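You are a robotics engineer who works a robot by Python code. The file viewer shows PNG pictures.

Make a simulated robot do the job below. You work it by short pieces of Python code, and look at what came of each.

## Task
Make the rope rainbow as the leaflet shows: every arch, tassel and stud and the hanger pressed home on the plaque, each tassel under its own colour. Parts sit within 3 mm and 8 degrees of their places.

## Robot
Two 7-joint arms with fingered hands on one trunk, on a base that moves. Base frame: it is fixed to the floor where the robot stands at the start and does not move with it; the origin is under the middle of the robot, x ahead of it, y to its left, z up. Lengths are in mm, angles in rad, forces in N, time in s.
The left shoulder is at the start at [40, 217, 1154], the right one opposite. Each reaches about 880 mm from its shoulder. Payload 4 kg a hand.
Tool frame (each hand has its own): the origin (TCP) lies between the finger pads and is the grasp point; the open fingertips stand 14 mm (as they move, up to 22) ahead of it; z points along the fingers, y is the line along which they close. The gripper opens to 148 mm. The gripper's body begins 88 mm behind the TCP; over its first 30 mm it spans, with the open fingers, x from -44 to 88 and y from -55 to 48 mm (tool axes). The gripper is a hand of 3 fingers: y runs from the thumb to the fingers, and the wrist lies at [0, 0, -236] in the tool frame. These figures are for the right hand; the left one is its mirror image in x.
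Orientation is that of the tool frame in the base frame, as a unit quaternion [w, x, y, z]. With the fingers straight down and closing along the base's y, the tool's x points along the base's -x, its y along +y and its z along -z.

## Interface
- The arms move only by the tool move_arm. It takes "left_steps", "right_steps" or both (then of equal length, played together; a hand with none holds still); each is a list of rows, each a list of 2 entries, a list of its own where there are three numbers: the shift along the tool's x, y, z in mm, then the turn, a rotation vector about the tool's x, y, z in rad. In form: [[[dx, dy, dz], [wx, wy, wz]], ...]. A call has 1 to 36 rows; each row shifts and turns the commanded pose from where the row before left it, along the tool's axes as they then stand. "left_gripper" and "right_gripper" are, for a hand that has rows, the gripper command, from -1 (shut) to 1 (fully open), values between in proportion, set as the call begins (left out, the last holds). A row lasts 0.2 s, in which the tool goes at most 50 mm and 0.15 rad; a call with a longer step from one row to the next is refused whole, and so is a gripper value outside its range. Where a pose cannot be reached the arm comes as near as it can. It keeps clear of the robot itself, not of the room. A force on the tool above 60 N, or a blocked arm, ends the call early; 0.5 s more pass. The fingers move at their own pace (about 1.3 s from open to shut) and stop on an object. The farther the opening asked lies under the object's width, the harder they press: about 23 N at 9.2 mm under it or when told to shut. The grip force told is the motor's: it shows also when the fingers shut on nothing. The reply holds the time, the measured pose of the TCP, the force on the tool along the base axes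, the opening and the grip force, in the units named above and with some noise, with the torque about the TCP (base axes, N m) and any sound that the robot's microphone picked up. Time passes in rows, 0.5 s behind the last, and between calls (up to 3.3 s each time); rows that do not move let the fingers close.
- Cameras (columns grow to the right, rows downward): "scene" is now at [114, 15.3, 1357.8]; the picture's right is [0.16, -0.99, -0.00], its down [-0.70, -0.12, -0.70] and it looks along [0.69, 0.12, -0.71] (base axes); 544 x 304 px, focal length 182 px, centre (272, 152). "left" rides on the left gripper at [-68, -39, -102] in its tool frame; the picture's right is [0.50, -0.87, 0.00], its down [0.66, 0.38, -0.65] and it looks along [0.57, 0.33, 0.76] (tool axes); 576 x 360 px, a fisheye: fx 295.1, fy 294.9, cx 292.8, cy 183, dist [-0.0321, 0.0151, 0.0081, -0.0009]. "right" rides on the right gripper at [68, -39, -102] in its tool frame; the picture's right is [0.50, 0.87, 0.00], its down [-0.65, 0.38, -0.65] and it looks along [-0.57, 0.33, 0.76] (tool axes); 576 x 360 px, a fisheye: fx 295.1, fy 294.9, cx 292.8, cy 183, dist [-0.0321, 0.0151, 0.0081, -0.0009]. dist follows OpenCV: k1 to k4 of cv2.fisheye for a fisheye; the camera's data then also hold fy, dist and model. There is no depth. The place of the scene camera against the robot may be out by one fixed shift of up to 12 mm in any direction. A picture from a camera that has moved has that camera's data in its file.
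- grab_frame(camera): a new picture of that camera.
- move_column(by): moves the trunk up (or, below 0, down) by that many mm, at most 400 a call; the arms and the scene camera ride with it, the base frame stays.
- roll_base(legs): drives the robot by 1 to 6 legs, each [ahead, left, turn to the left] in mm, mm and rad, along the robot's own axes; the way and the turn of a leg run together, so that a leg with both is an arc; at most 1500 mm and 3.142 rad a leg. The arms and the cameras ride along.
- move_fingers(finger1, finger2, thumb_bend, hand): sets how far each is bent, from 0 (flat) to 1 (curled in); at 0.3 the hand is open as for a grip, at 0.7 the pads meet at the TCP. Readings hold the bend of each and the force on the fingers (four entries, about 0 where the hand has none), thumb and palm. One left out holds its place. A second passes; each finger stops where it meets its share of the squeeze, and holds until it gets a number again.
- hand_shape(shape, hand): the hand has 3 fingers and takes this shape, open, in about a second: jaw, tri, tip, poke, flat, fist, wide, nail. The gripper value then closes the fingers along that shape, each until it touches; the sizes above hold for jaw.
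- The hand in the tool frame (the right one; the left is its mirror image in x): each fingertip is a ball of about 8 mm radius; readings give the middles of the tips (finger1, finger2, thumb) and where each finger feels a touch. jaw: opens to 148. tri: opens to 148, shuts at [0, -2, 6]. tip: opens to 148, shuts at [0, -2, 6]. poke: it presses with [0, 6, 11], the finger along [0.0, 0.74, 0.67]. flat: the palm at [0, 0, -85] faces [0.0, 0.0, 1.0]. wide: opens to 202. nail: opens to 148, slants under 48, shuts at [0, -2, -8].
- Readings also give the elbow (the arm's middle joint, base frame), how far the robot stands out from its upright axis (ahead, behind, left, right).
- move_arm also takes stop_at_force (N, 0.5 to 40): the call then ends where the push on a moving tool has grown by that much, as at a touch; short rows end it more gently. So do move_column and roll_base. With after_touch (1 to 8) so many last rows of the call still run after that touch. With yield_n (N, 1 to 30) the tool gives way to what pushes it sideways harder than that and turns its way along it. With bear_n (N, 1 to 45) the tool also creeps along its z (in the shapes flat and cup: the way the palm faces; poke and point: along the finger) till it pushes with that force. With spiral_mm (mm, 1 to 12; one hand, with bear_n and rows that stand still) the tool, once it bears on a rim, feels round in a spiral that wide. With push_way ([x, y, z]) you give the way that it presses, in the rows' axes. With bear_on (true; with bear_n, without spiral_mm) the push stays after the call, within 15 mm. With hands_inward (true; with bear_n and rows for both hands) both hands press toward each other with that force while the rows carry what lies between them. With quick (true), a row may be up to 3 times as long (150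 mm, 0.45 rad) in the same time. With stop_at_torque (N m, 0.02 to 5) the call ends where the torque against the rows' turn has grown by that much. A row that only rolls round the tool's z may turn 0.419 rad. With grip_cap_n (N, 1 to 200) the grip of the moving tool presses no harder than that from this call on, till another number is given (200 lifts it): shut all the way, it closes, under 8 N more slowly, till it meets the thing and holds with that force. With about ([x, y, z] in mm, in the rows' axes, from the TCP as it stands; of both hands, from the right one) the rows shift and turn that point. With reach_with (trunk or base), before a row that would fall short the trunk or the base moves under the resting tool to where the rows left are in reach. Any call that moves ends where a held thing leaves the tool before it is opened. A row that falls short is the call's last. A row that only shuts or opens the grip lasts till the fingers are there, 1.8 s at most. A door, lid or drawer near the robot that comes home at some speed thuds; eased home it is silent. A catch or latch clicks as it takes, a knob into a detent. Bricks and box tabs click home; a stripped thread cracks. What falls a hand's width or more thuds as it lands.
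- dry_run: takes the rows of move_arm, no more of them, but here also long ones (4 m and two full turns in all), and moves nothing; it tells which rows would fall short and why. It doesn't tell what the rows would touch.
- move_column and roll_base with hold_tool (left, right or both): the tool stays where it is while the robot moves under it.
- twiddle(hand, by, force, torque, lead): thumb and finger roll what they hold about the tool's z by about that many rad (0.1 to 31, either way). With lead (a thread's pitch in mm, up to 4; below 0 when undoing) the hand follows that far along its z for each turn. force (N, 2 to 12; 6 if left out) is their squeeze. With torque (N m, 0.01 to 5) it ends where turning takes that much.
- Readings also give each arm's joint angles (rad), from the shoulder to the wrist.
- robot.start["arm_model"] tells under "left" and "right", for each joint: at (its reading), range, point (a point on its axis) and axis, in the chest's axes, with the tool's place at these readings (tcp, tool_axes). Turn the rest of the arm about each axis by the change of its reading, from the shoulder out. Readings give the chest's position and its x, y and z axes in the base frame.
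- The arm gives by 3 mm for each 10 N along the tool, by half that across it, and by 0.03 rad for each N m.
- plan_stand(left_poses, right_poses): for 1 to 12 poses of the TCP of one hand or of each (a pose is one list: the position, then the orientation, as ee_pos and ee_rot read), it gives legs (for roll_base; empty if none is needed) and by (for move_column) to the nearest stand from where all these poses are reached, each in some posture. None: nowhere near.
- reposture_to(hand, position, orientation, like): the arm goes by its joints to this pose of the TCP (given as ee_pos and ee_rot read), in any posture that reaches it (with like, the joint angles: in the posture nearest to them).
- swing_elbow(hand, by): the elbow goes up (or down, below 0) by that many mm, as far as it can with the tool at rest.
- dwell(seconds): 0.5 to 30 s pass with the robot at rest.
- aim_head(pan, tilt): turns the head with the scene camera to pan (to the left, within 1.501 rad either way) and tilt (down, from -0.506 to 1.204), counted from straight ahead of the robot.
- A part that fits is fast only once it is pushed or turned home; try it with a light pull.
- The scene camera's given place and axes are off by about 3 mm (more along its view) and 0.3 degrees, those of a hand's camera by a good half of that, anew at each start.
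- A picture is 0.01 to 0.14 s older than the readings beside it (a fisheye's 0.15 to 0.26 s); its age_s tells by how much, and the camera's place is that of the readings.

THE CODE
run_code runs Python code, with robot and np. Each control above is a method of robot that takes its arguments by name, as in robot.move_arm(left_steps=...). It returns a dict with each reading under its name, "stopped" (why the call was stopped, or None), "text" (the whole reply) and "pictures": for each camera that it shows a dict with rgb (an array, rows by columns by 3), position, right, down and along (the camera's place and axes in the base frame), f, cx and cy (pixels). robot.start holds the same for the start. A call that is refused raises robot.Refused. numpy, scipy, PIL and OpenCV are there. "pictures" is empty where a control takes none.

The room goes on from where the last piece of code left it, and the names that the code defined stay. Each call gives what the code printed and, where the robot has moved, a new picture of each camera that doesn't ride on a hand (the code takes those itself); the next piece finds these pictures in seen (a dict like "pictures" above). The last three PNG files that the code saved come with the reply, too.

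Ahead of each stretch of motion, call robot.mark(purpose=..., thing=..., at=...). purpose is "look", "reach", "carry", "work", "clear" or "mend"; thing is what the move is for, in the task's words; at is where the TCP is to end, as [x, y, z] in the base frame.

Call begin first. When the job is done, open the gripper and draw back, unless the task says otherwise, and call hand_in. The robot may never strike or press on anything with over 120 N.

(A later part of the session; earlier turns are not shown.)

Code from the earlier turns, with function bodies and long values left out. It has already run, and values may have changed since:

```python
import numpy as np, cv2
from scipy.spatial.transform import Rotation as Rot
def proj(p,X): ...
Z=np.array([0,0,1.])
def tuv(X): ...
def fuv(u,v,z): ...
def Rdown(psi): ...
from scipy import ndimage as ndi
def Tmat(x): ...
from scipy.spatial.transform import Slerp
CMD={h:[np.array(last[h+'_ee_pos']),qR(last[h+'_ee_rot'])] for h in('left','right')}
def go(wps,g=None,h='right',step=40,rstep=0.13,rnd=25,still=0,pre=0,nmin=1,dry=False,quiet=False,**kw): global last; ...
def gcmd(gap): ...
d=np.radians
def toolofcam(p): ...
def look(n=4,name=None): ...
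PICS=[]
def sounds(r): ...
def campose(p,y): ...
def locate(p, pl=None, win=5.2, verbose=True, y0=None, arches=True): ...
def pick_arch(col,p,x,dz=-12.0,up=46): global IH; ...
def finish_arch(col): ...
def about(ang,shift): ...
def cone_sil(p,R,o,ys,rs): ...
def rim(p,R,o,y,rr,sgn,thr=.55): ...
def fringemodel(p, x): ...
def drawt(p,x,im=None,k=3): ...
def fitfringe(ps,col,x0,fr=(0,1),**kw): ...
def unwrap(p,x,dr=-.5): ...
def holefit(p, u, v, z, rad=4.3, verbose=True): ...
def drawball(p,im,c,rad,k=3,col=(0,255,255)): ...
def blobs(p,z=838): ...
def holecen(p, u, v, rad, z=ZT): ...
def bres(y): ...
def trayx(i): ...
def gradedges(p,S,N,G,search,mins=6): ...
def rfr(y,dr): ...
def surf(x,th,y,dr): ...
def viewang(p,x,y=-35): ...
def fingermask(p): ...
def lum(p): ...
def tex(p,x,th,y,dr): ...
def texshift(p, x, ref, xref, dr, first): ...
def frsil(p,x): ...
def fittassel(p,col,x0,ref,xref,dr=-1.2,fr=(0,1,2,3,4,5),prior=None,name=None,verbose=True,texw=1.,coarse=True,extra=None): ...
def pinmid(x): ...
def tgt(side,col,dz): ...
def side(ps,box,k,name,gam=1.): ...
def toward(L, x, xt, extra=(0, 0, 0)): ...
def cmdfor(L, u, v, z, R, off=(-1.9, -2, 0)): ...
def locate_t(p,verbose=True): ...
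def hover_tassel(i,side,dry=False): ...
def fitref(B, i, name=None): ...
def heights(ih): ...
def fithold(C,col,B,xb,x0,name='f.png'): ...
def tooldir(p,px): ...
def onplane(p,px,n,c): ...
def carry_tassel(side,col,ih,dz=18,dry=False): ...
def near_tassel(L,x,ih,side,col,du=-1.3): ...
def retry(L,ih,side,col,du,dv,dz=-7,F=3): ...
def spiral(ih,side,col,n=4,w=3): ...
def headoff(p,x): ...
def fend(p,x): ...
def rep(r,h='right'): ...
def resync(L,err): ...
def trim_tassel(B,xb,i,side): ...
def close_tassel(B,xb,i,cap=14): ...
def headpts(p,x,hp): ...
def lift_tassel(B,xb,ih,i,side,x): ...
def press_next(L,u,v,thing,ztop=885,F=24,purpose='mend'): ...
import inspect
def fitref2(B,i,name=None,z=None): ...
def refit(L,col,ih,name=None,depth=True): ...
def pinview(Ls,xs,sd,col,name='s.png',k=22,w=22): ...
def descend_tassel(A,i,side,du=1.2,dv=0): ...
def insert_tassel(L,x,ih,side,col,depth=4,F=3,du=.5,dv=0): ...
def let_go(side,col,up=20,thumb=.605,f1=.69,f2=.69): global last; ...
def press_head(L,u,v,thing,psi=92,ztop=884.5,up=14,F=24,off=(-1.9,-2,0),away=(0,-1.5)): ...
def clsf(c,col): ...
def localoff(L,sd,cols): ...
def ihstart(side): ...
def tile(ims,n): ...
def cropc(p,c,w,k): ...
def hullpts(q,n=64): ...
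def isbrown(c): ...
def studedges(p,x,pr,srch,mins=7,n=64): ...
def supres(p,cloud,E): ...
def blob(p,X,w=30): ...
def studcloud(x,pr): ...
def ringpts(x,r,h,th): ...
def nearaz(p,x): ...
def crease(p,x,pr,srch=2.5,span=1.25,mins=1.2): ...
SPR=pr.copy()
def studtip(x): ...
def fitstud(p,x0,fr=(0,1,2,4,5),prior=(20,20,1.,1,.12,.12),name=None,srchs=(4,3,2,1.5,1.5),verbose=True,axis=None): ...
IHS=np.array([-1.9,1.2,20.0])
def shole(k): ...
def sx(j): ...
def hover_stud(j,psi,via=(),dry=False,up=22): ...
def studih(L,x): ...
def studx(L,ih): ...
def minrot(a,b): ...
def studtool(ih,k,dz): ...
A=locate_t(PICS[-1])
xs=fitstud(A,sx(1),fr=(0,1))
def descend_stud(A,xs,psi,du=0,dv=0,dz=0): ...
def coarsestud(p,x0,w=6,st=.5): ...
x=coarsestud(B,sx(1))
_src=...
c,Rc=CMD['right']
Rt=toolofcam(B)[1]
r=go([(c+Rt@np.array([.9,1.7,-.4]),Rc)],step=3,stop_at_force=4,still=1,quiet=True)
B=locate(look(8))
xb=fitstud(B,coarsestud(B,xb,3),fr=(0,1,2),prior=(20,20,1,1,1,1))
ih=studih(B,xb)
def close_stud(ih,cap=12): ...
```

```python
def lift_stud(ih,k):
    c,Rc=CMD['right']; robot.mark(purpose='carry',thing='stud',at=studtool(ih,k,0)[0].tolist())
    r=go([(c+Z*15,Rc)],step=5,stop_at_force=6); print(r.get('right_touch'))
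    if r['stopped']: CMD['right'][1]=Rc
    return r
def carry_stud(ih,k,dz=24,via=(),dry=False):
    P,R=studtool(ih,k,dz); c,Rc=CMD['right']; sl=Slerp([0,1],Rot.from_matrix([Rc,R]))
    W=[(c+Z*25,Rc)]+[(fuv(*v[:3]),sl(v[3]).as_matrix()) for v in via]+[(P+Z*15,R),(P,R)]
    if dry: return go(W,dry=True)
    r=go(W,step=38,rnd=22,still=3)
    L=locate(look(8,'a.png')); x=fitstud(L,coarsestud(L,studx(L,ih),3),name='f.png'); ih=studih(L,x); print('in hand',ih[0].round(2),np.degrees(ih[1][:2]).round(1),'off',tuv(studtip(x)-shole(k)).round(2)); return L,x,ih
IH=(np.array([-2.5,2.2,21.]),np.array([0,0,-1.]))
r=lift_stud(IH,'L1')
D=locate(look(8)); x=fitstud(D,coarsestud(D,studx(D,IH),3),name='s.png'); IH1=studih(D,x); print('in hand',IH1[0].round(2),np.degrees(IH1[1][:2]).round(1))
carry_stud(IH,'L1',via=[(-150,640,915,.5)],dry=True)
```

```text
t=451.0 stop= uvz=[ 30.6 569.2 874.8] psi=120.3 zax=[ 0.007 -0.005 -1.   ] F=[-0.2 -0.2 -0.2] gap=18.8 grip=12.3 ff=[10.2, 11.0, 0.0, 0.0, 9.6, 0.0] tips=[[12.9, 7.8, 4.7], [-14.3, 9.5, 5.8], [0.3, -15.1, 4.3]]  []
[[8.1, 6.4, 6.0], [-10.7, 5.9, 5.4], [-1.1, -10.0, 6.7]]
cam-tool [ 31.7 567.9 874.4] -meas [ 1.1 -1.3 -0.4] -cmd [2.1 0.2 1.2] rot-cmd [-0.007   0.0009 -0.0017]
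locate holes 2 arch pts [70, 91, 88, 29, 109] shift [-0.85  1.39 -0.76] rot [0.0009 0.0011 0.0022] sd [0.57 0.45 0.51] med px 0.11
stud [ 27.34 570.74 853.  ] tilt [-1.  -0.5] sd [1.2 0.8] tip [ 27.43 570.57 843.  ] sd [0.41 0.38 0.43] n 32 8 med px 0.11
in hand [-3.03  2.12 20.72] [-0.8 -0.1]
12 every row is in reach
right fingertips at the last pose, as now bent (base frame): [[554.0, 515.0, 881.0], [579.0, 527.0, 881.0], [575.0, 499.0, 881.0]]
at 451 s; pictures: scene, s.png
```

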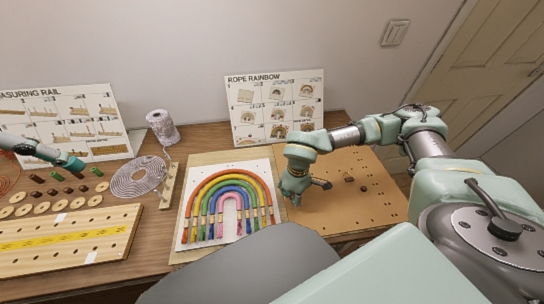

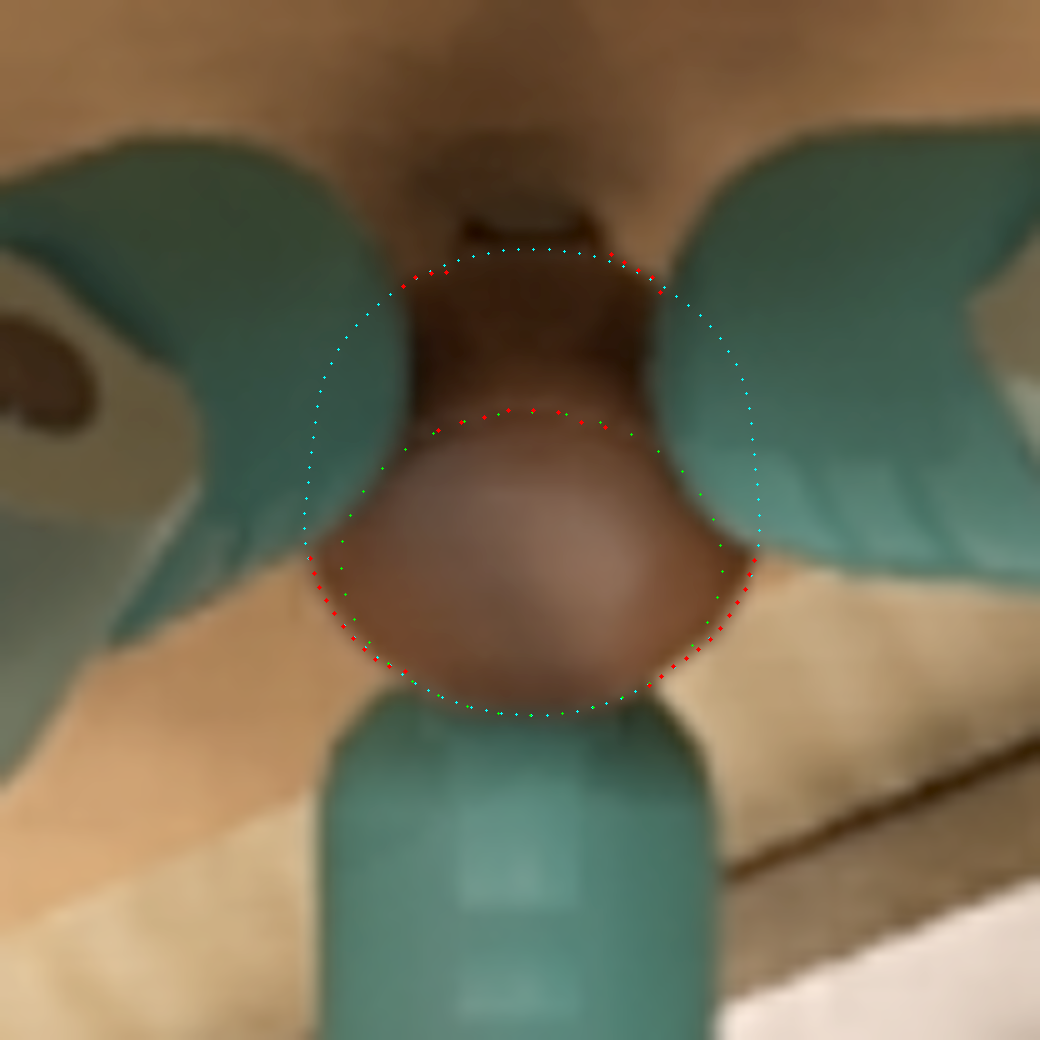

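```python
IH=(IH1[0],np.array([0,0,-1.]))
La,xA,IH2=carry_stud(IH,'L1',dz=25,via=[(-150,640,915,.5)])
```

```text
t=454.9 stop= uvz=[-316.7  696.8  887.4] psi=95.9 zax=[-0.002 -0.002 -1.   ] F=[ 1.  -0.6  0.2] gap=18.6 grip=12.1 ff=[9.5, 10.1, 0.1, 0.1, 9.1, 0.1] tips=[[12.9, 7.8, 4.7], [-14.3, 9.5, 5.8], [0.3, -15.1, 4.3]]  []
cam-tool [-317.2  698.4  886.9] -meas [-0.5  1.6 -0.5] -cmd [-1.8  0.1 -0.7] rot-cmd [-0.0024 -0.001  -0.0017]
locate holes 3 arch pts [65, 213] shift [0.15 1.03 0.35] rot [-0.0004  0.0005  0.0023] sd [0.26 0.28 0.26] med px 0.06
stud [-319.28  701.63  866.5 ] tilt [-3.2 -1.2] sd [0.9 1.1] tip [-319.07  701.06  856.52] sd [0.32 0.34 0.34] n 39 8 med px 0.09
in hand [-2.61  1.76 20.74] [-3.2  0.9] off [-1.2   0.02 14.62]
at 455 s; pictures: scene, a.png, f.png
```

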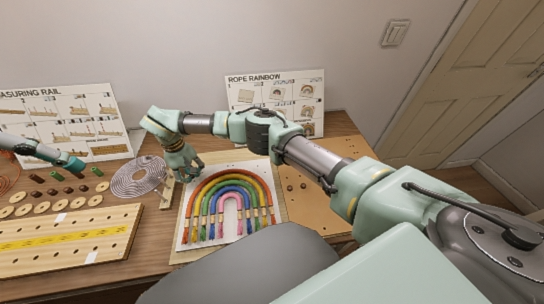

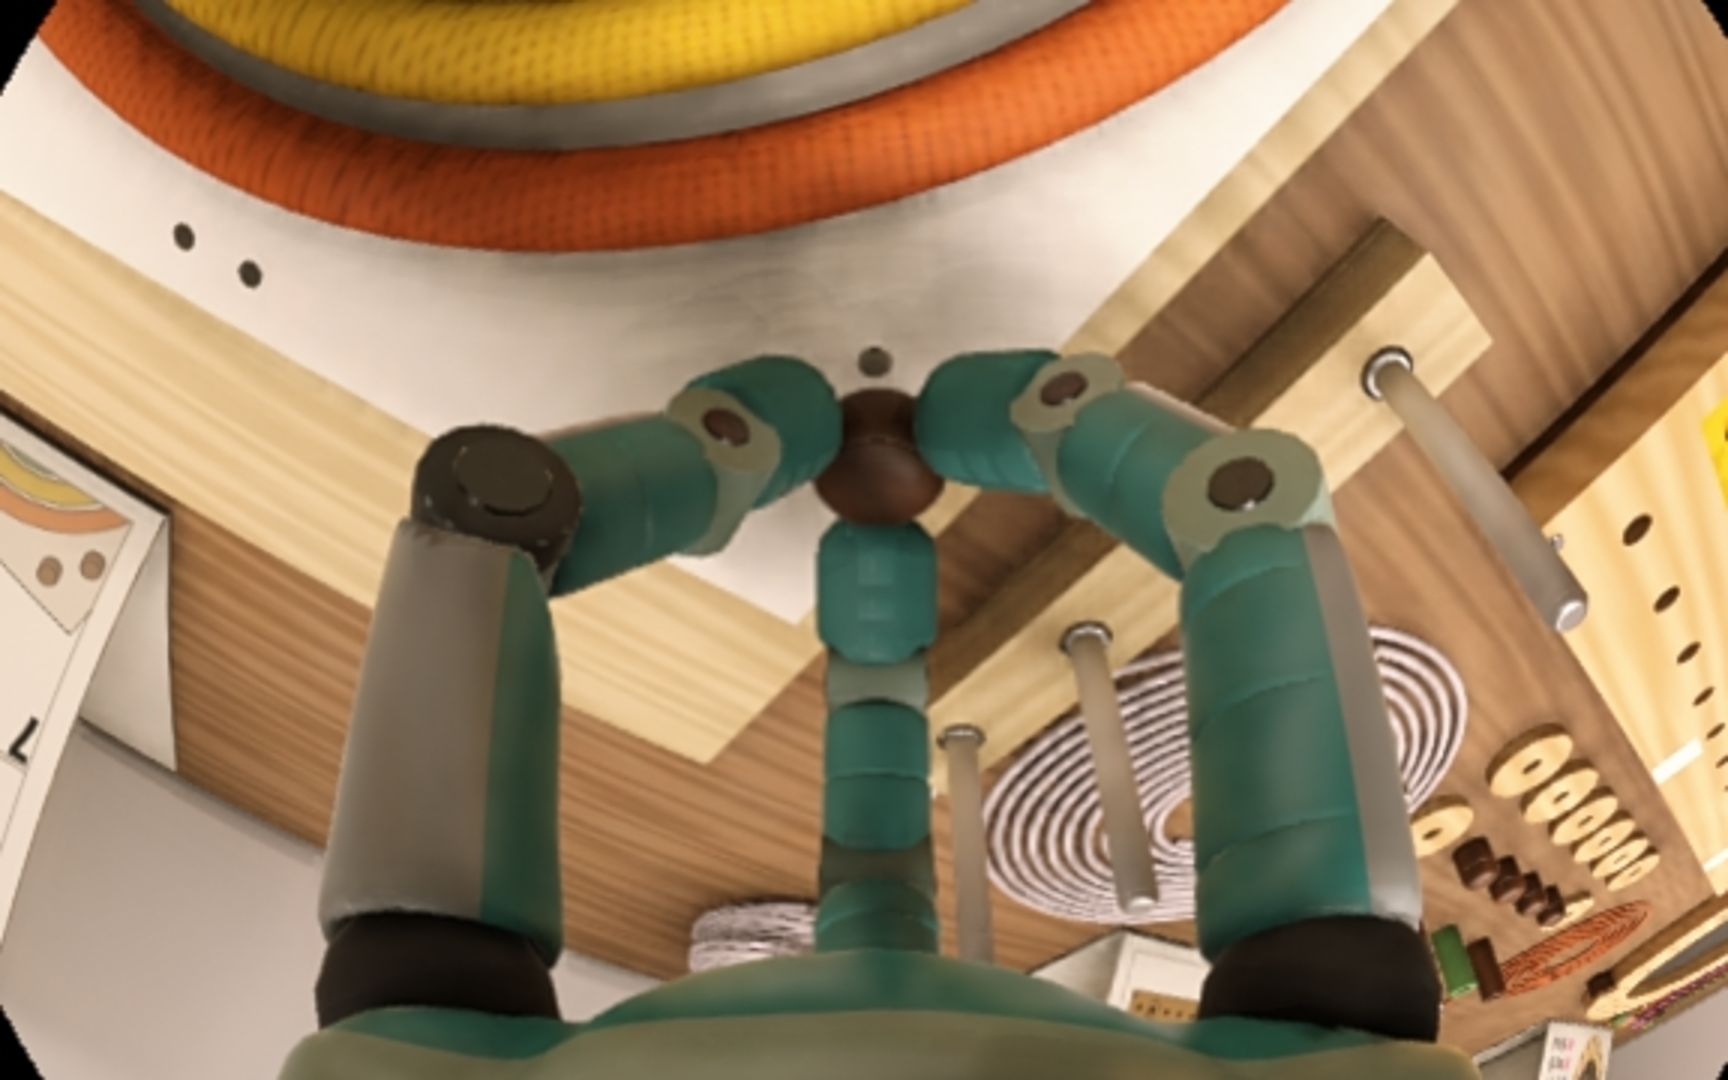

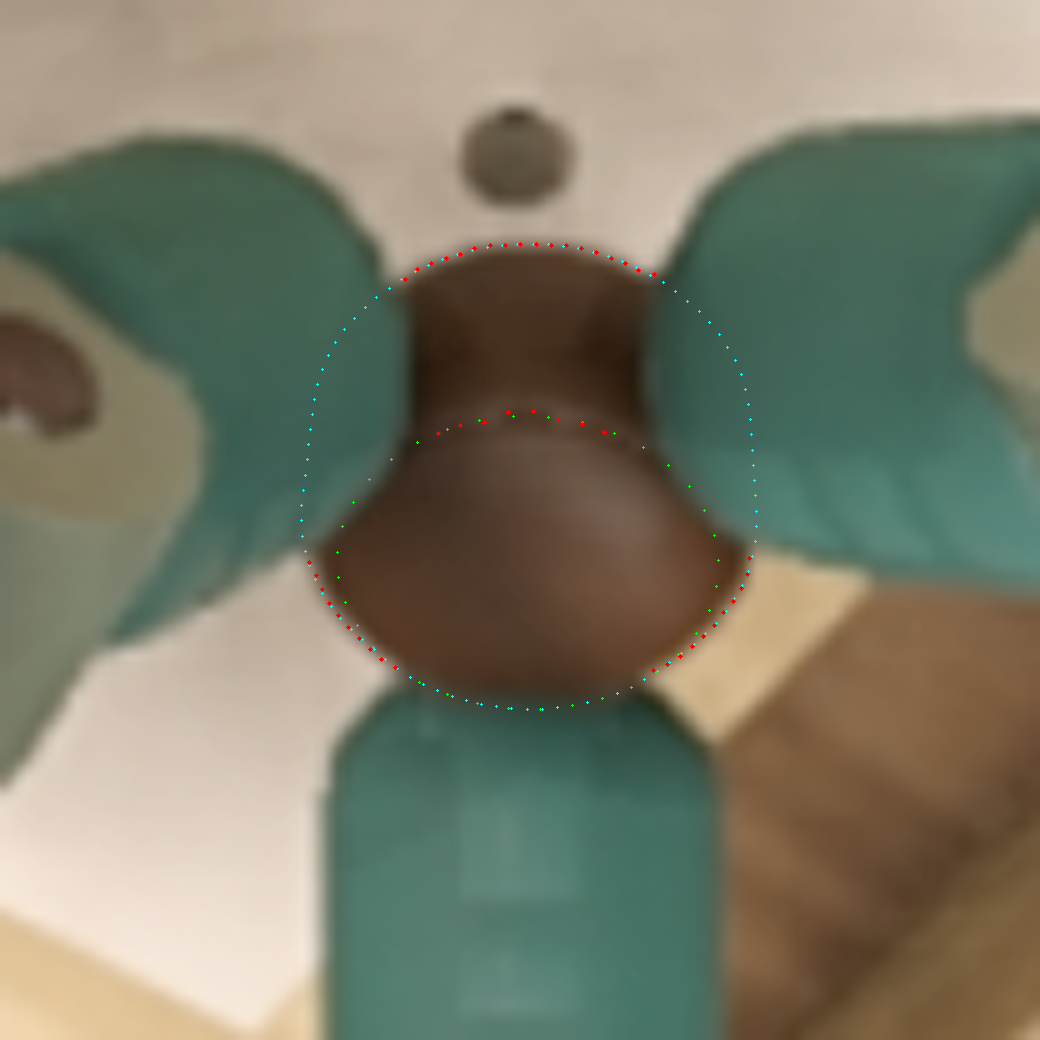

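```python
def stud_toward(L,x,k,dz,extra=(0,0),lev=1.):
    # commanded pose that puts the pin's tip dz over the hole, with the tilt taken out by the share lev
    R,o=Tmat(x); dR=Rot.from_rotvec(Rot.from_matrix(minrot(R[:,2],Z)).as_rotvec()*lev).as_matrix(); tp,_=toolofcam(L); c,Rc=L['cmd']
    return c+(shole(k)+Z*dz+dR@(tp-studtip(x))-tp)+fuv(*extra,0),dR@Rc
def restud(ih,k,name='f.png'):
    L=locate(look(8)); x=fitstud(L,studx(L,ih),prior=(3,3,.6,1,.03,.03),name=name); ih=studih(L,x); print('in hand',ih[0].round(2),np.degrees(ih[1][:2]).round(1),'off',tuv(studtip(x)-shole(k)).round(2)); return L,x,ih
def near_stud(L,x,ih,k,extra=(0,0),lev=.75):
    P,R=stud_toward(L,x,k,2.6,extra,lev)
    r=go([(P+Z*4,R),(P,R)],step=4.5,rnd=2,stop_at_force=3,still=2)
    if r['stopped']: CMD['right'][1]=R
    return restud(ih,k)
Lb,xB,IH2=near_stud(La,xA,IH2,'L1')
```

```text
t=456.3 stop= uvz=[-313.5  696.1  874.3] psi=96.0 zax=[-0.015  0.034 -0.999] F=[ 0.4  0.5 -0.2] gap=18.2 grip=11.9 ff=[9.7, 10.5, 0.0, 0.0, 8.8, 0.0] tips=[[12.9, 7.8, 4.7], [-14.3, 9.5, 5.8], [0.3, -15.1, 4.3]]  []
cam-tool [-313.4  696.9  875.1] -meas [0.1 0.8 0.8] -cmd [ 0.3  0.  -0.3] rot-cmd [-0.0041  0.0016 -0.001 ]
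locate holes 2 arch pts [95, 225] shift [ 0.35  1.24 -0.26] rot [-0.0007 -0.0004  0.0014] sd [0.32 0.29 0.32] med px 0.02
stud [-315.7   701.11  854.09] tilt [-2.  -0.2] sd [0.8 1. ] tip [-315.66  700.76  844.1 ] sd [0.31 0.31 0.32] n 37 7 med px 0.09
in hand [-2.52  1.95 20.84] [-4.2  0.7] off [ 2.21 -0.28  2.2 ]
at 456 s; pictures: scene, f.png
```

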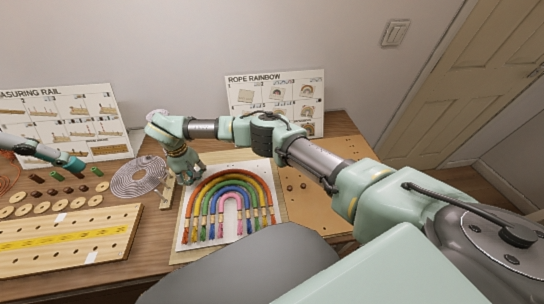

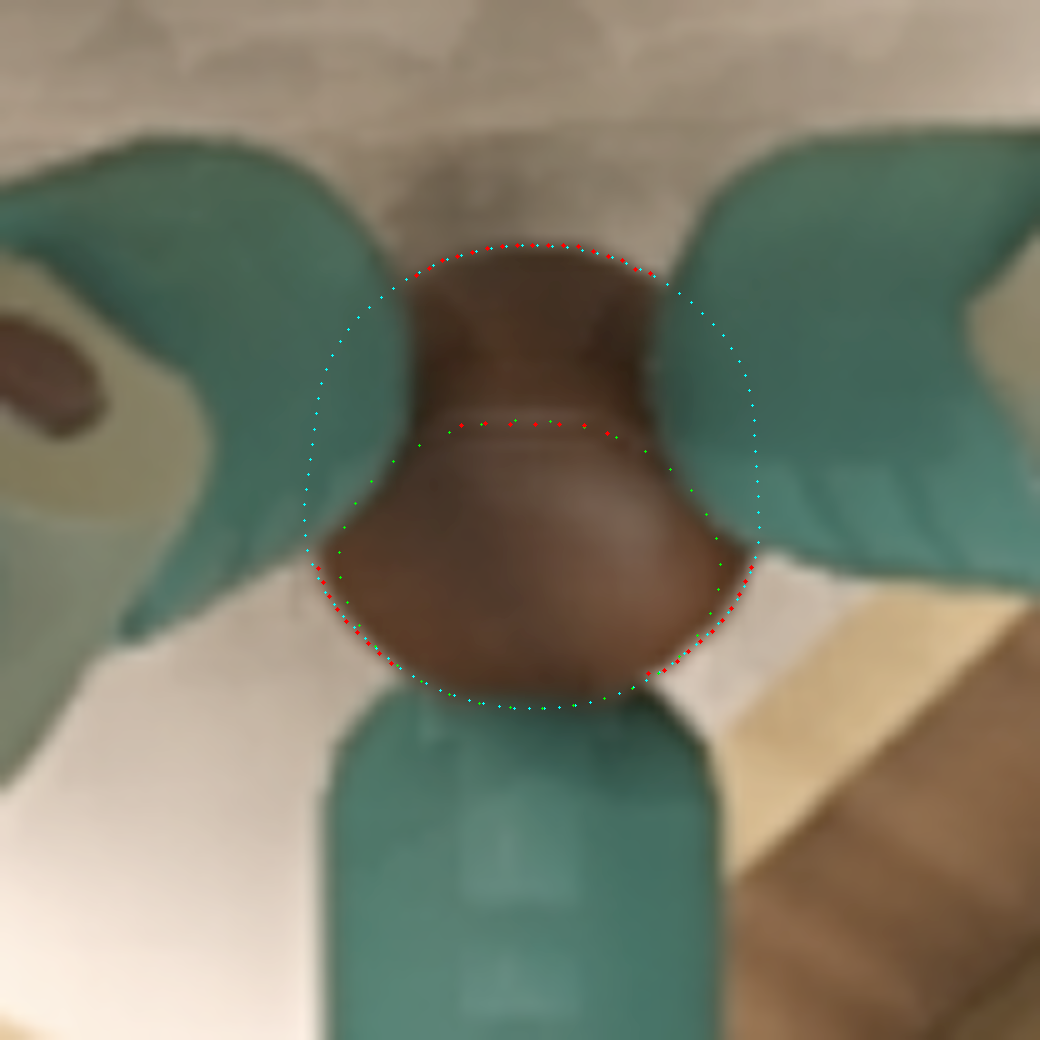

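```python
def insert_stud(L,x,ih,k,depth=7,extra=(0,0),lev=0,F=3):
    h=tuv(studtip(x)-shole(k))[2]; P,R=stud_toward(L,x,k,min(max(h-.2,1.3),2.2),extra,lev); P2,_=stud_toward(L,x,k,-depth,extra,lev)
    r=go([(P,R),(P-Z*1.2,R),(P2,R)],step=1.8,rnd=0.5,stop_at_force=F,still=2)
    if r['stopped']: CMD['right'][1]=R
    return restud(ih,k)
Lc,xC,IH2=insert_stud(Lb,xB,IH2,'L1',extra=(.2,.1))
```

```text
t=458.5 stop= uvz=[-315.2  697.5  865. ] psi=96.0 zax=[-0.013  0.033 -0.999] F=[ 0.5  0.5 -0.1] gap=18.3 grip=12.1 ff=[9.6, 10.8, 0.1, 0.1, 9.0, 0.1] tips=[[12.9, 7.8, 4.7], [-14.3, 9.5, 5.8], [0.3, -15.1, 4.3]]  []
cam-tool [-315.7  697.7  865. ] -meas [-0.5  0.2 -0. ] -cmd [ 0.1  0.4 -1.3] rot-cmd [-0.0066 -0.0006  0.0023]
locate holes 2 arch pts [101, 220] shift [0.39 0.45 0.56] rot [-0.0007  0.0001 -0.0014] sd [0.29 0.26 0.29] med px 0.06
stud [-318.2   701.42  844.21] tilt [-2.3  0.2] sd [0.8 0.9] tip [-318.23  701.02  834.22] sd [0.31 0.33 0.38] n 38 8 med px 0.19
in hand [-2.82  2.35 21.4 ] [-4.3  0.3] off [-0.36 -0.02 -7.68]
at 459 s; pictures: scene, f.png
```

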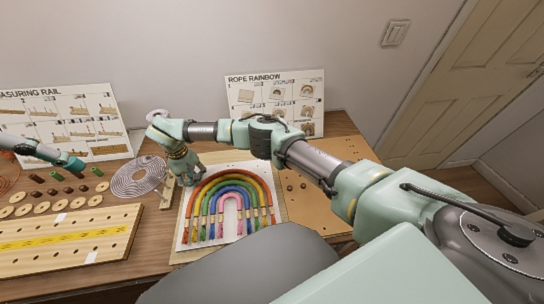

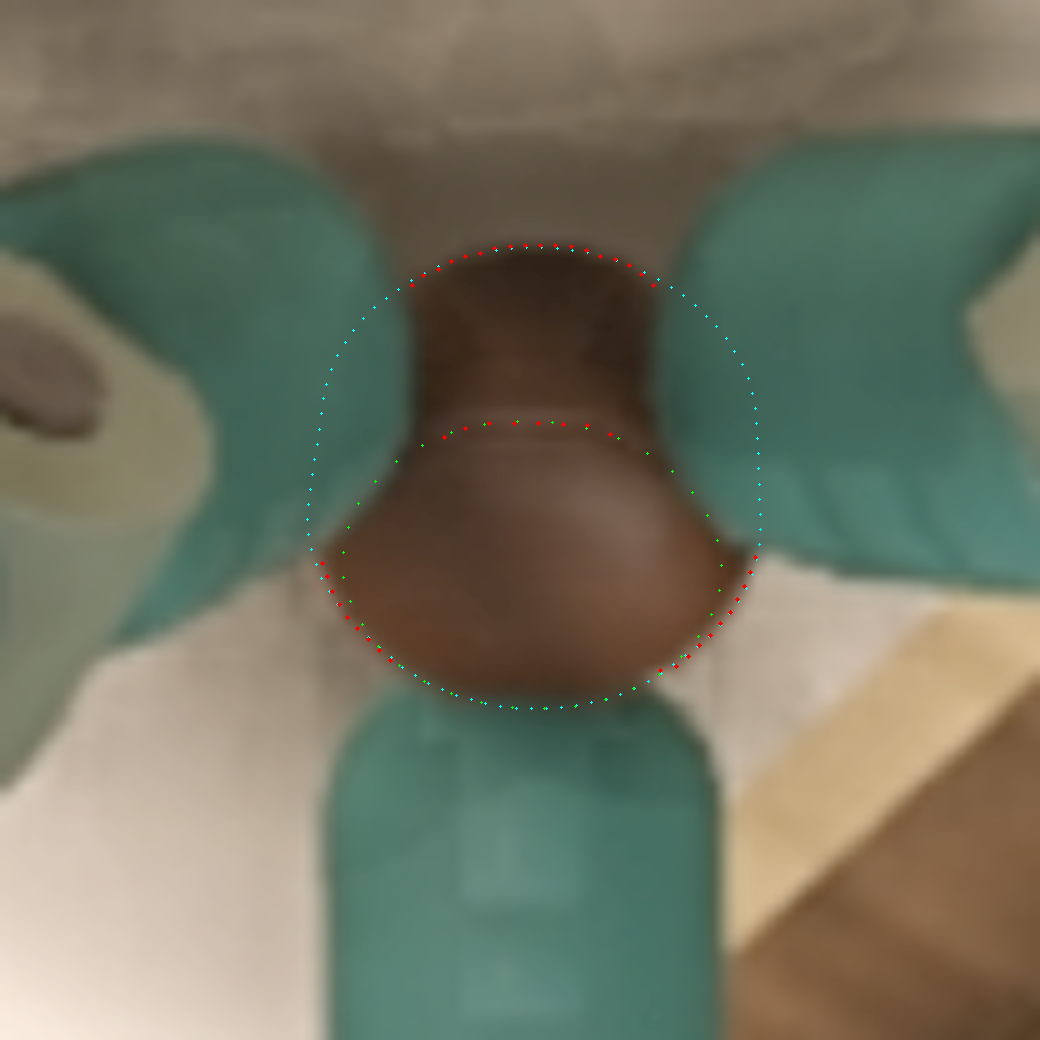

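```python
def press_grip(thing,F=14,dz=9):
    c,R=CMD['right']; robot.mark(purpose='work',thing=thing,at=(c-Z*3).tolist())
    r=go([(c-Z*dz,R)],step=3,stop_at_force=F)
    if r['stopped']: CMD['right'][1]=R
    return r
r=press_grip('stud')
Ld,xD,IH3=restud(IH2,'L1')
```

```text
t=459.6 stop= uvz=[-316.2  697.   861.1] psi=96.0 zax=[-0.018  0.04  -0.999] F=[ 0.4 -0.2  8.8] gap=18.2 grip=12.0 ff=[11.5, 13.6, 0.0, 0.1, 11.0, 0.0] tips=[[13.4, 7.6, 5.0], [-14.3, 9.5, 5.8], [0.3, -15.1, 4.3]] SOUND ['heard: snap'] []
cam-tool [-314.9  697.8  861.6] -meas [1.3 0.8 0.5] -cmd [0.8 0.5 4.3] rot-cmd [-0.0036  0.0016  0.0005]
locate holes 2 arch pts [100, 215] shift [-0.28  0.9   0.03] rot [-0.0006  0.0001  0.0011] sd [0.28 0.25 0.28] med px 0.06
stud [-318.51  701.73  840.67] tilt [-1.1  0.2] sd [0.8 0.9] tip [-318.55  701.54  830.67] sd [0.31 0.33 0.38] n 37 8 med px 0.19
in hand [-2.64  2.56 21.04] [-3.3  0.4] off [ -0.68   0.5  -11.23]
at 460 s; pictures: scene, f.png
```

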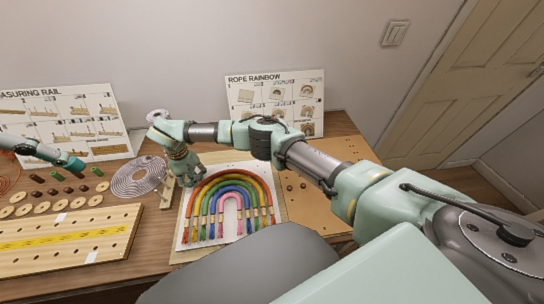

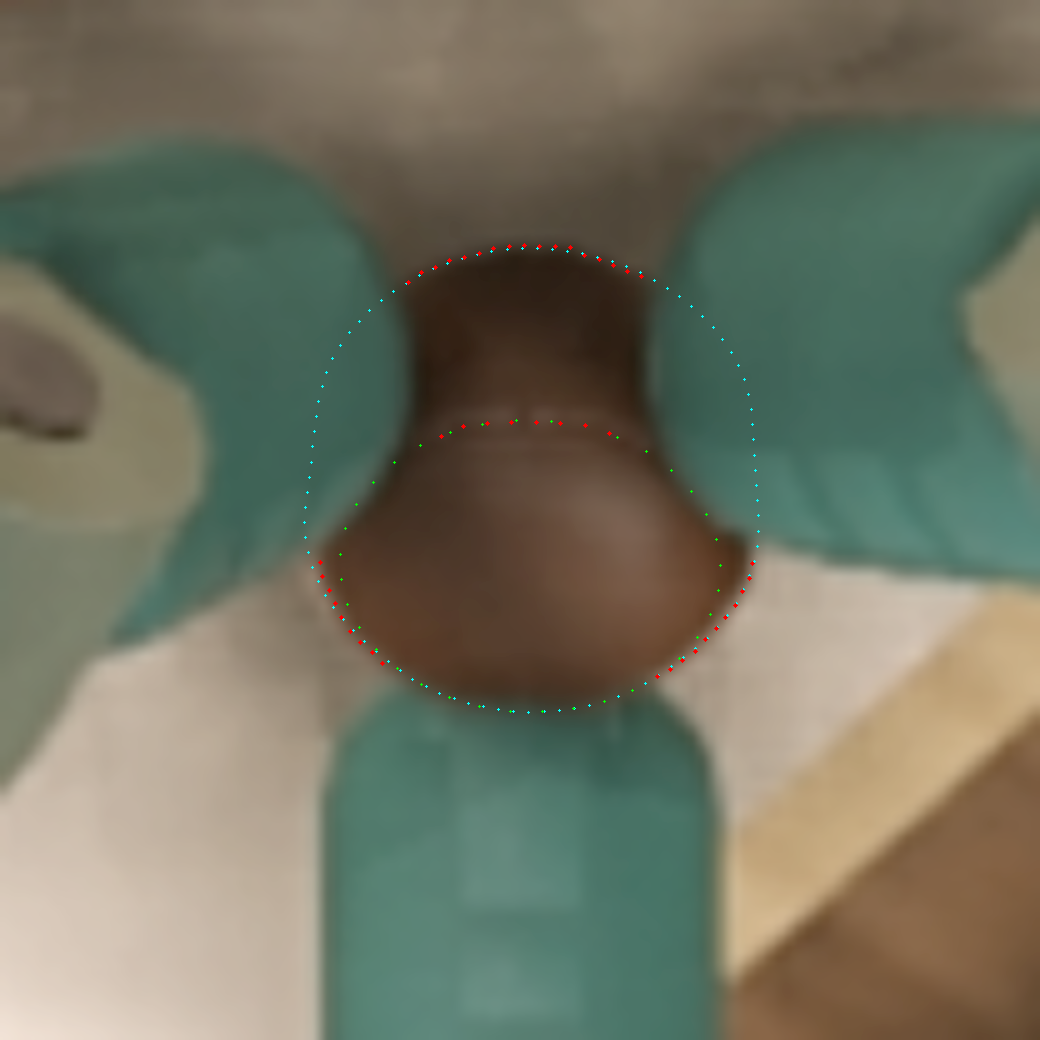

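```python
def clear_stud(thing='stud',ease=2.5,gap=28,up=16):
    c,R=CMD['right']; robot.mark(purpose='clear',thing=thing,at=(c+Z*(up+ease)).tolist()); s=[]
    if ease: r=go([(c+Z*ease,R)],step=5,quiet=True); s+=sounds(r); print('eased',tuv(r['right_contact_force']).round(1))
    r=go([(c+Z*(ease+up),R)],g=gcmd(gap),pre=1,step=6); return s+sounds(r)
s=clear_stud()
Le=locate(look(6)); x=fitstud(Le,coarsestud(Le,np.r_[tuv(shole('L1')),0,0,0],2),name='f.png'); print(s,(x[:3]-tuv(shole('L1'))).round(2))
```

```text
eased [-0.1 -0.2  8. ]
t=463.2 stop= uvz=[-315.5  695.8  874.1] psi=96.0 zax=[-0.016  0.036 -0.999] F=[0.2 0.6 0.4] gap=28.1 grip=0.1 ff=[0.0, 0.0, 0.0, 0.0, 0.1, 0.0] tips=[[19.6, 11.5, 6.0], [-18.1, 11.0, 5.5], [0.1, -21.5, 6.0]]  []
cam-tool [-314.5  697.5  873.8] -meas [ 1.   1.7 -0.3] -cmd [ 1.3  0.2 -1.9] rot-cmd [-0.0057 -0.0002  0.001 ]
locate holes 2 arch pts [89, 222] shift [-0.23  0.84 -1.19] rot [-0.0005  0.0001  0.0003] sd [0.31 0.27 0.31] med px 0.04
stud [-318.71  702.04  840.24] tilt [0.3 0.2] sd [0.6 0.8] tip [-318.74  702.1   830.24] sd [0.3  0.31 0.37] n 86 14 med px 0.26
[] [-0.84  1.   -1.66]
at 463 s; pictures: scene, f.png
```

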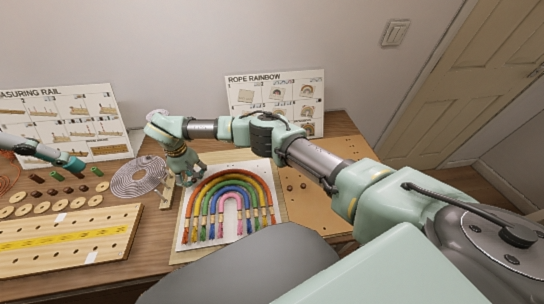

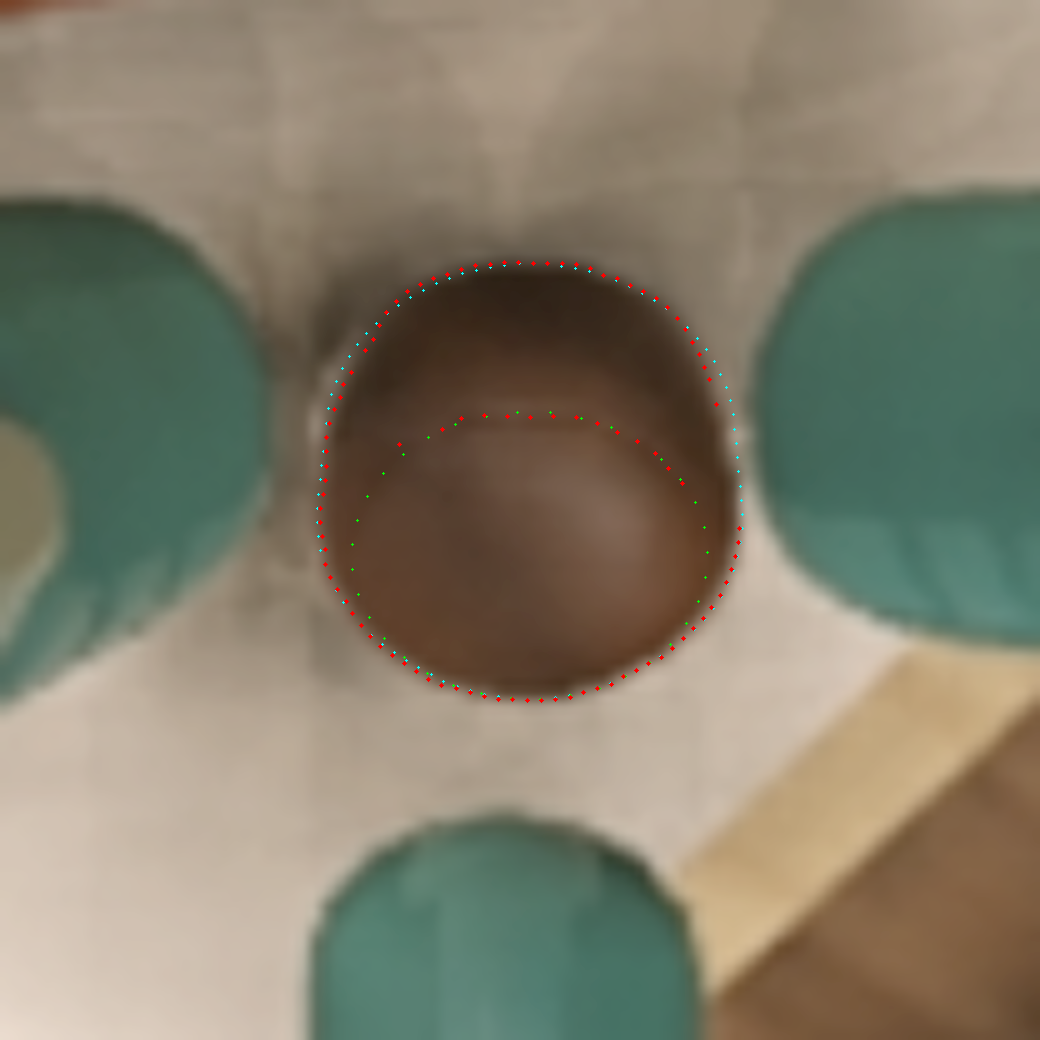

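```python
def locs(p):
    return locate(p) if tuv(toolofcam(p)[0])[0]<120 else locate_t(p)
def see_stud(j,name='f.png'):
    A=locs(look(6,'a.png')); x=fitstud(A,coarsestud(A,sx(j)),fr=(0,1,2),prior=(20,20,.3,1,1,1),name=name); print('vs model',(x[:3]-sx(j)[:3]).round(2)); return A,x
r=hover_stud(0,135,via=[(-150,650,905,.5)])
A,xs=see_stud(0)
```

```text
t=466.6 stop= uvz=[ 32.  613.  878.2] psi=134.9 zax=[ 0.005 -0.013 -1.   ] F=[-0.6 -0.4 -0.3] gap=35.2 grip=0.1 ff=[0.0, 0.1, 0.0, 0.0, 0.0, 0.1] tips=[[22.6, 11.7, 6.5], [-21.4, 12.0, 5.3], [0.7, -25.5, 5.6]]  []
cam-tool [ 32.7 613.3 879.2] -meas [0.6 0.3 1. ] -cmd [ 1.7 -2.1  1.6] rot-cmd [-0.0125 -0.0034 -0.0019]
locate holes 2 arch pts [95, 103, 86, 51, 150] shift [ 1.29  1.56 -0.12] rot [0.0005 0.0009 0.0008] sd [0.45 0.34 0.42] med px 0.11
stud [ 27.91 615.08 838.12] tilt [0. 0.] sd [0. 0.] tip [ 27.91 615.08 828.12] sd [0.19 0.06 0.32] n 96 0 med px 0.15
vs model [-0.89 -0.85 -0.51]
at 467 s; pictures: scene, a.png, f.png
```

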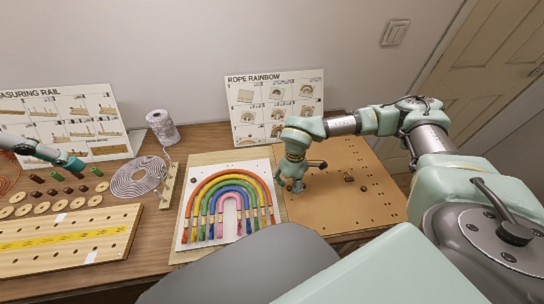

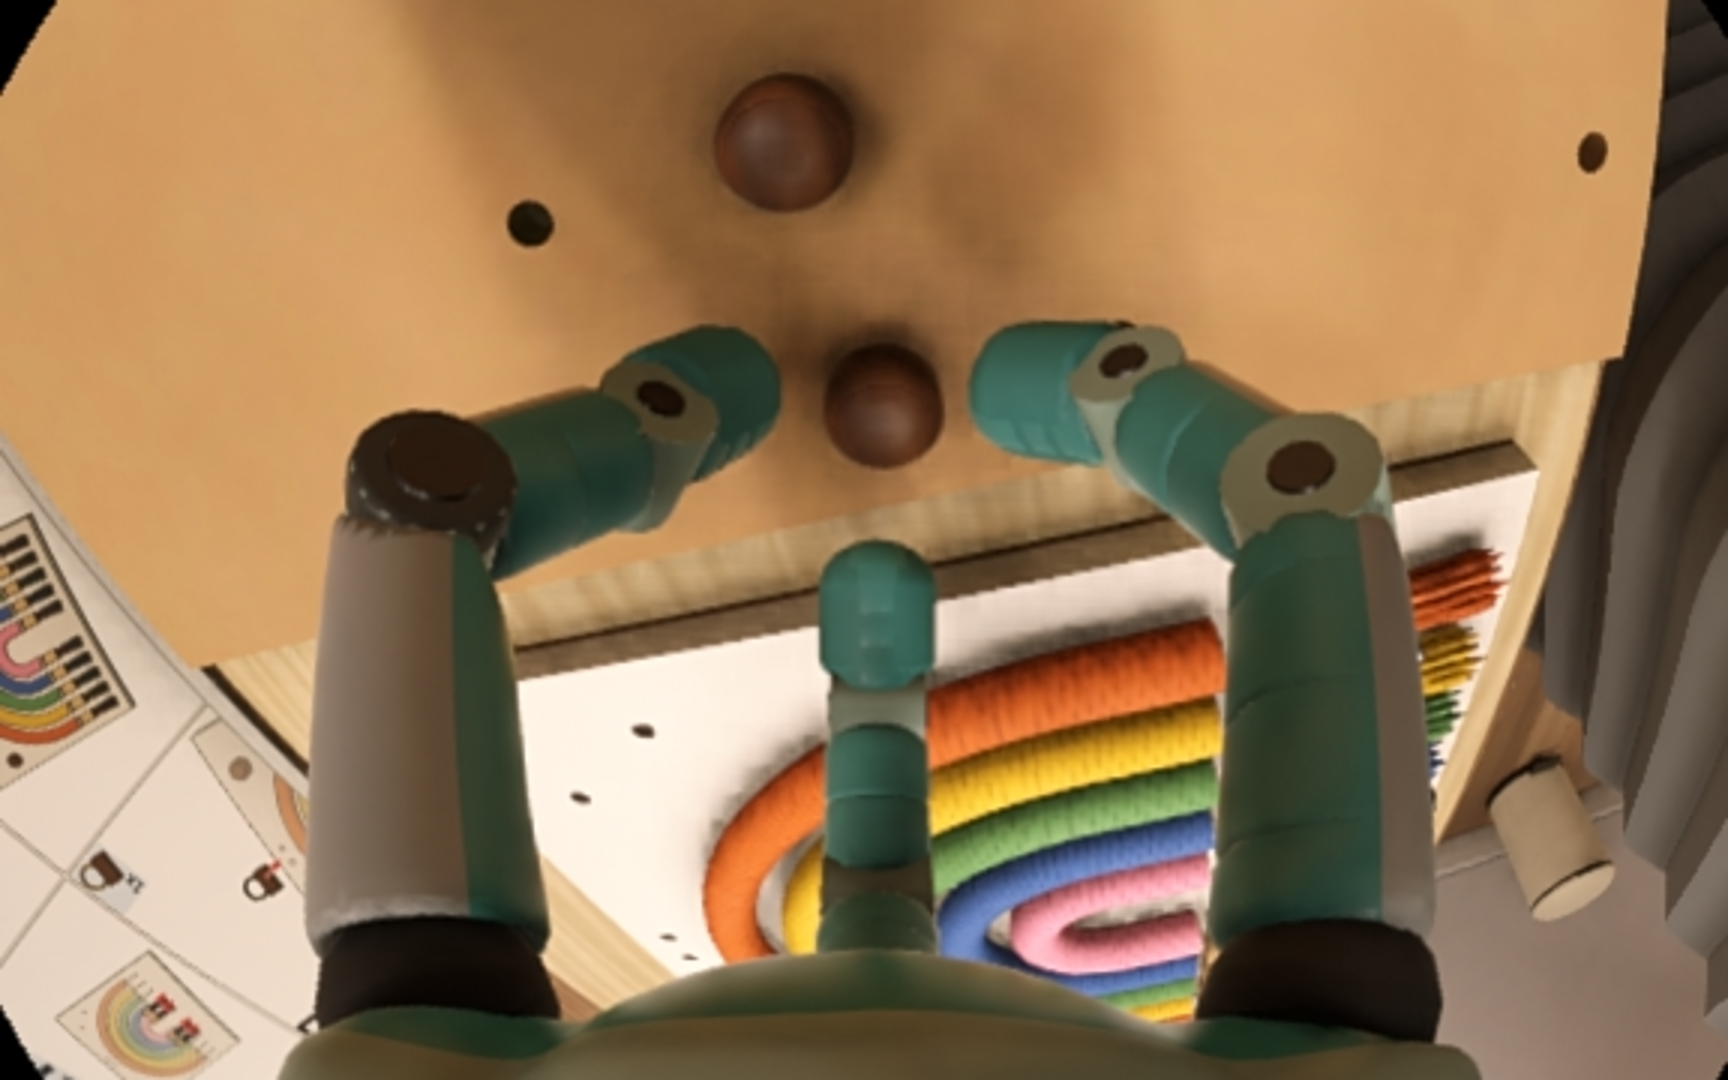

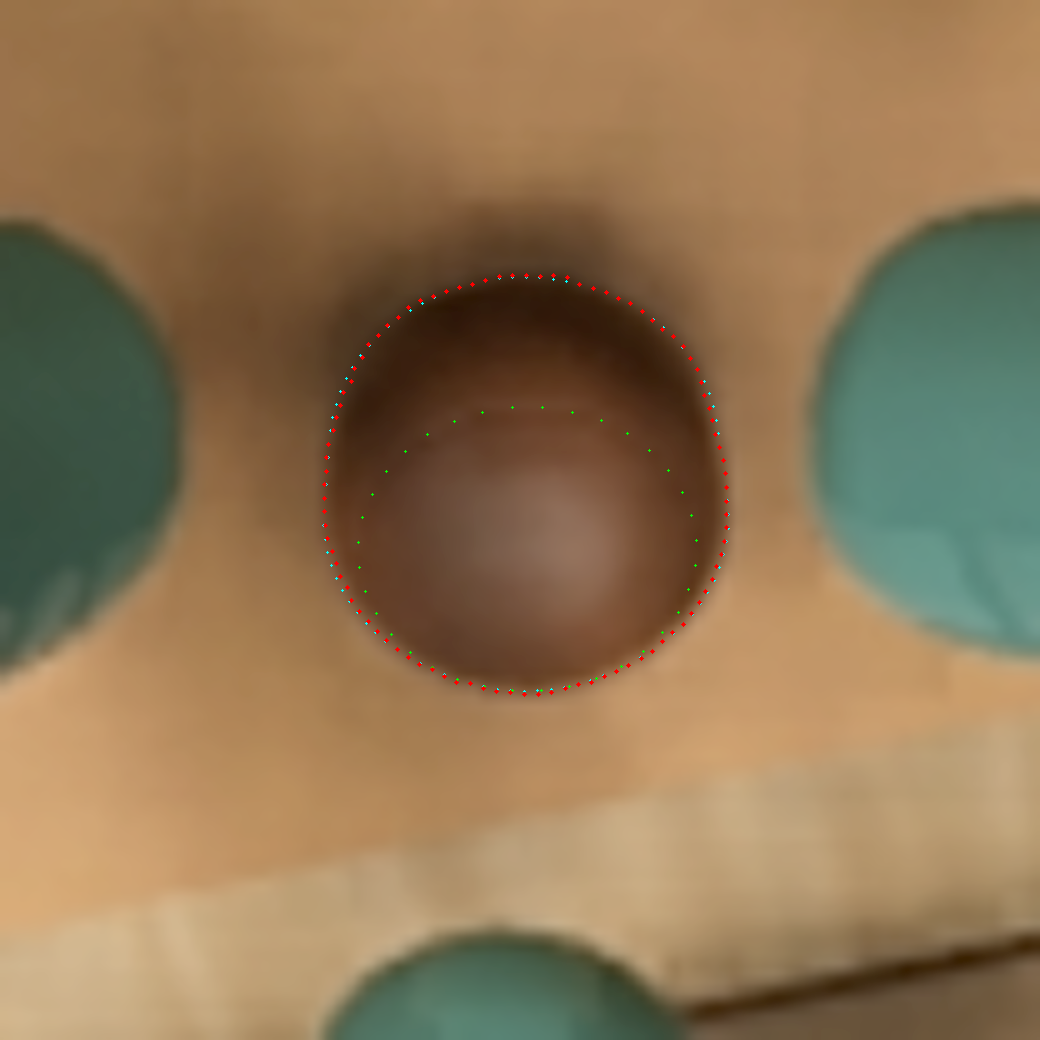

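```python
IHS=np.array([-2.3,1.7,20.4])
def descend_stud(A,xs,psi,du=0,dv=0,dz=0):
    R=Rdown(d(psi)); P=fuv(*xs[:3])-R@IHS; tp,Rt=toolofcam(A); c,Rc=A['cmd']; Pc=c+(P-tp)+fuv(du,dv,dz); Rn=R@Rt.T@Rc
    r=go([(Pc+Z*11,Rn),(Pc,Rn)],step=5,rnd=4,stop_at_force=4,still=2)
    if r['stopped']: CMD['right'][1]=Rn
    return recheck(xs)
def recheck(xs):
    B=locs(look(8)); xb=fitstud(B,coarsestud(B,xs,4),fr=(0,1,2),prior=(20,20,.3,1,1,1),name='f.png'); ih=studih(B,xb); print('in hand',ih[0].round(2),'want',IHS); return B,xb,ih
def trim_stud(B,xb,ih):
    c,Rc=CMD['right']; Rt=toolofcam(B)[1]; e=ih[0]-IHS; e[2]=e[2] if e[2]>.5 else -.3
    r=go([(c+Rt@e,Rc)],step=3,stop_at_force=4,still=1,quiet=True)
    if r['stopped']: CMD['right'][1]=Rc; rep(r)
    return recheck(xb)
def close_stud(ih,cap=12):
    r=go([tuple(CMD['right'])],g=-1,grip_cap_n=cap,still=4); print(r.get('right_touch'),r['right_bend'])
def good(ih): return np.linalg.norm((ih[0]-IHS)[:2])<1.5 and ih[0][2]<21.5
B,xb,ih=descend_stud(A,xs,135,dz=0)
if good(ih): close_stud(ih)
```

```text
t=468.6 stop= uvz=[ 28.  615.1 857. ] psi=135.0 zax=[-0.     0.002 -1.   ] F=[ 0.2 -1.1  0.5] gap=35.5 grip=0.1 ff=[0.2, 0.6, 0.0, 0.0, 0.0, 0.1] tips=[[22.6, 11.7, 6.5], [-21.4, 12.0, 5.3], [0.7, -25.5, 5.6]]  []
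cam-tool [ 26.7 615.  857.5] -meas [-1.3 -0.1  0.5] -cmd [-1.2 -0.2  0.5] rot-cmd [-0.0088 -0.0009 -0.0015]
locate holes 0 arch pts [50, 49, 43, 18, 37] shift [ 2.14 -4.98  0.56] rot [-0.0021  0.0001 -0.0007] sd [0.82 1.2  0.98] med px None
stud [ 33.5  610.74 837.96] tilt [0. 0.] sd [0. 0.] tip [ 33.5  610.74 827.96] sd [0.2  0.12 0.33] n 35 0 med px 0.5
in hand [ 2.7  -3.91 20.05] want [-2.3  1.7 20.4]
at 469 s; pictures: scene, f.png
```

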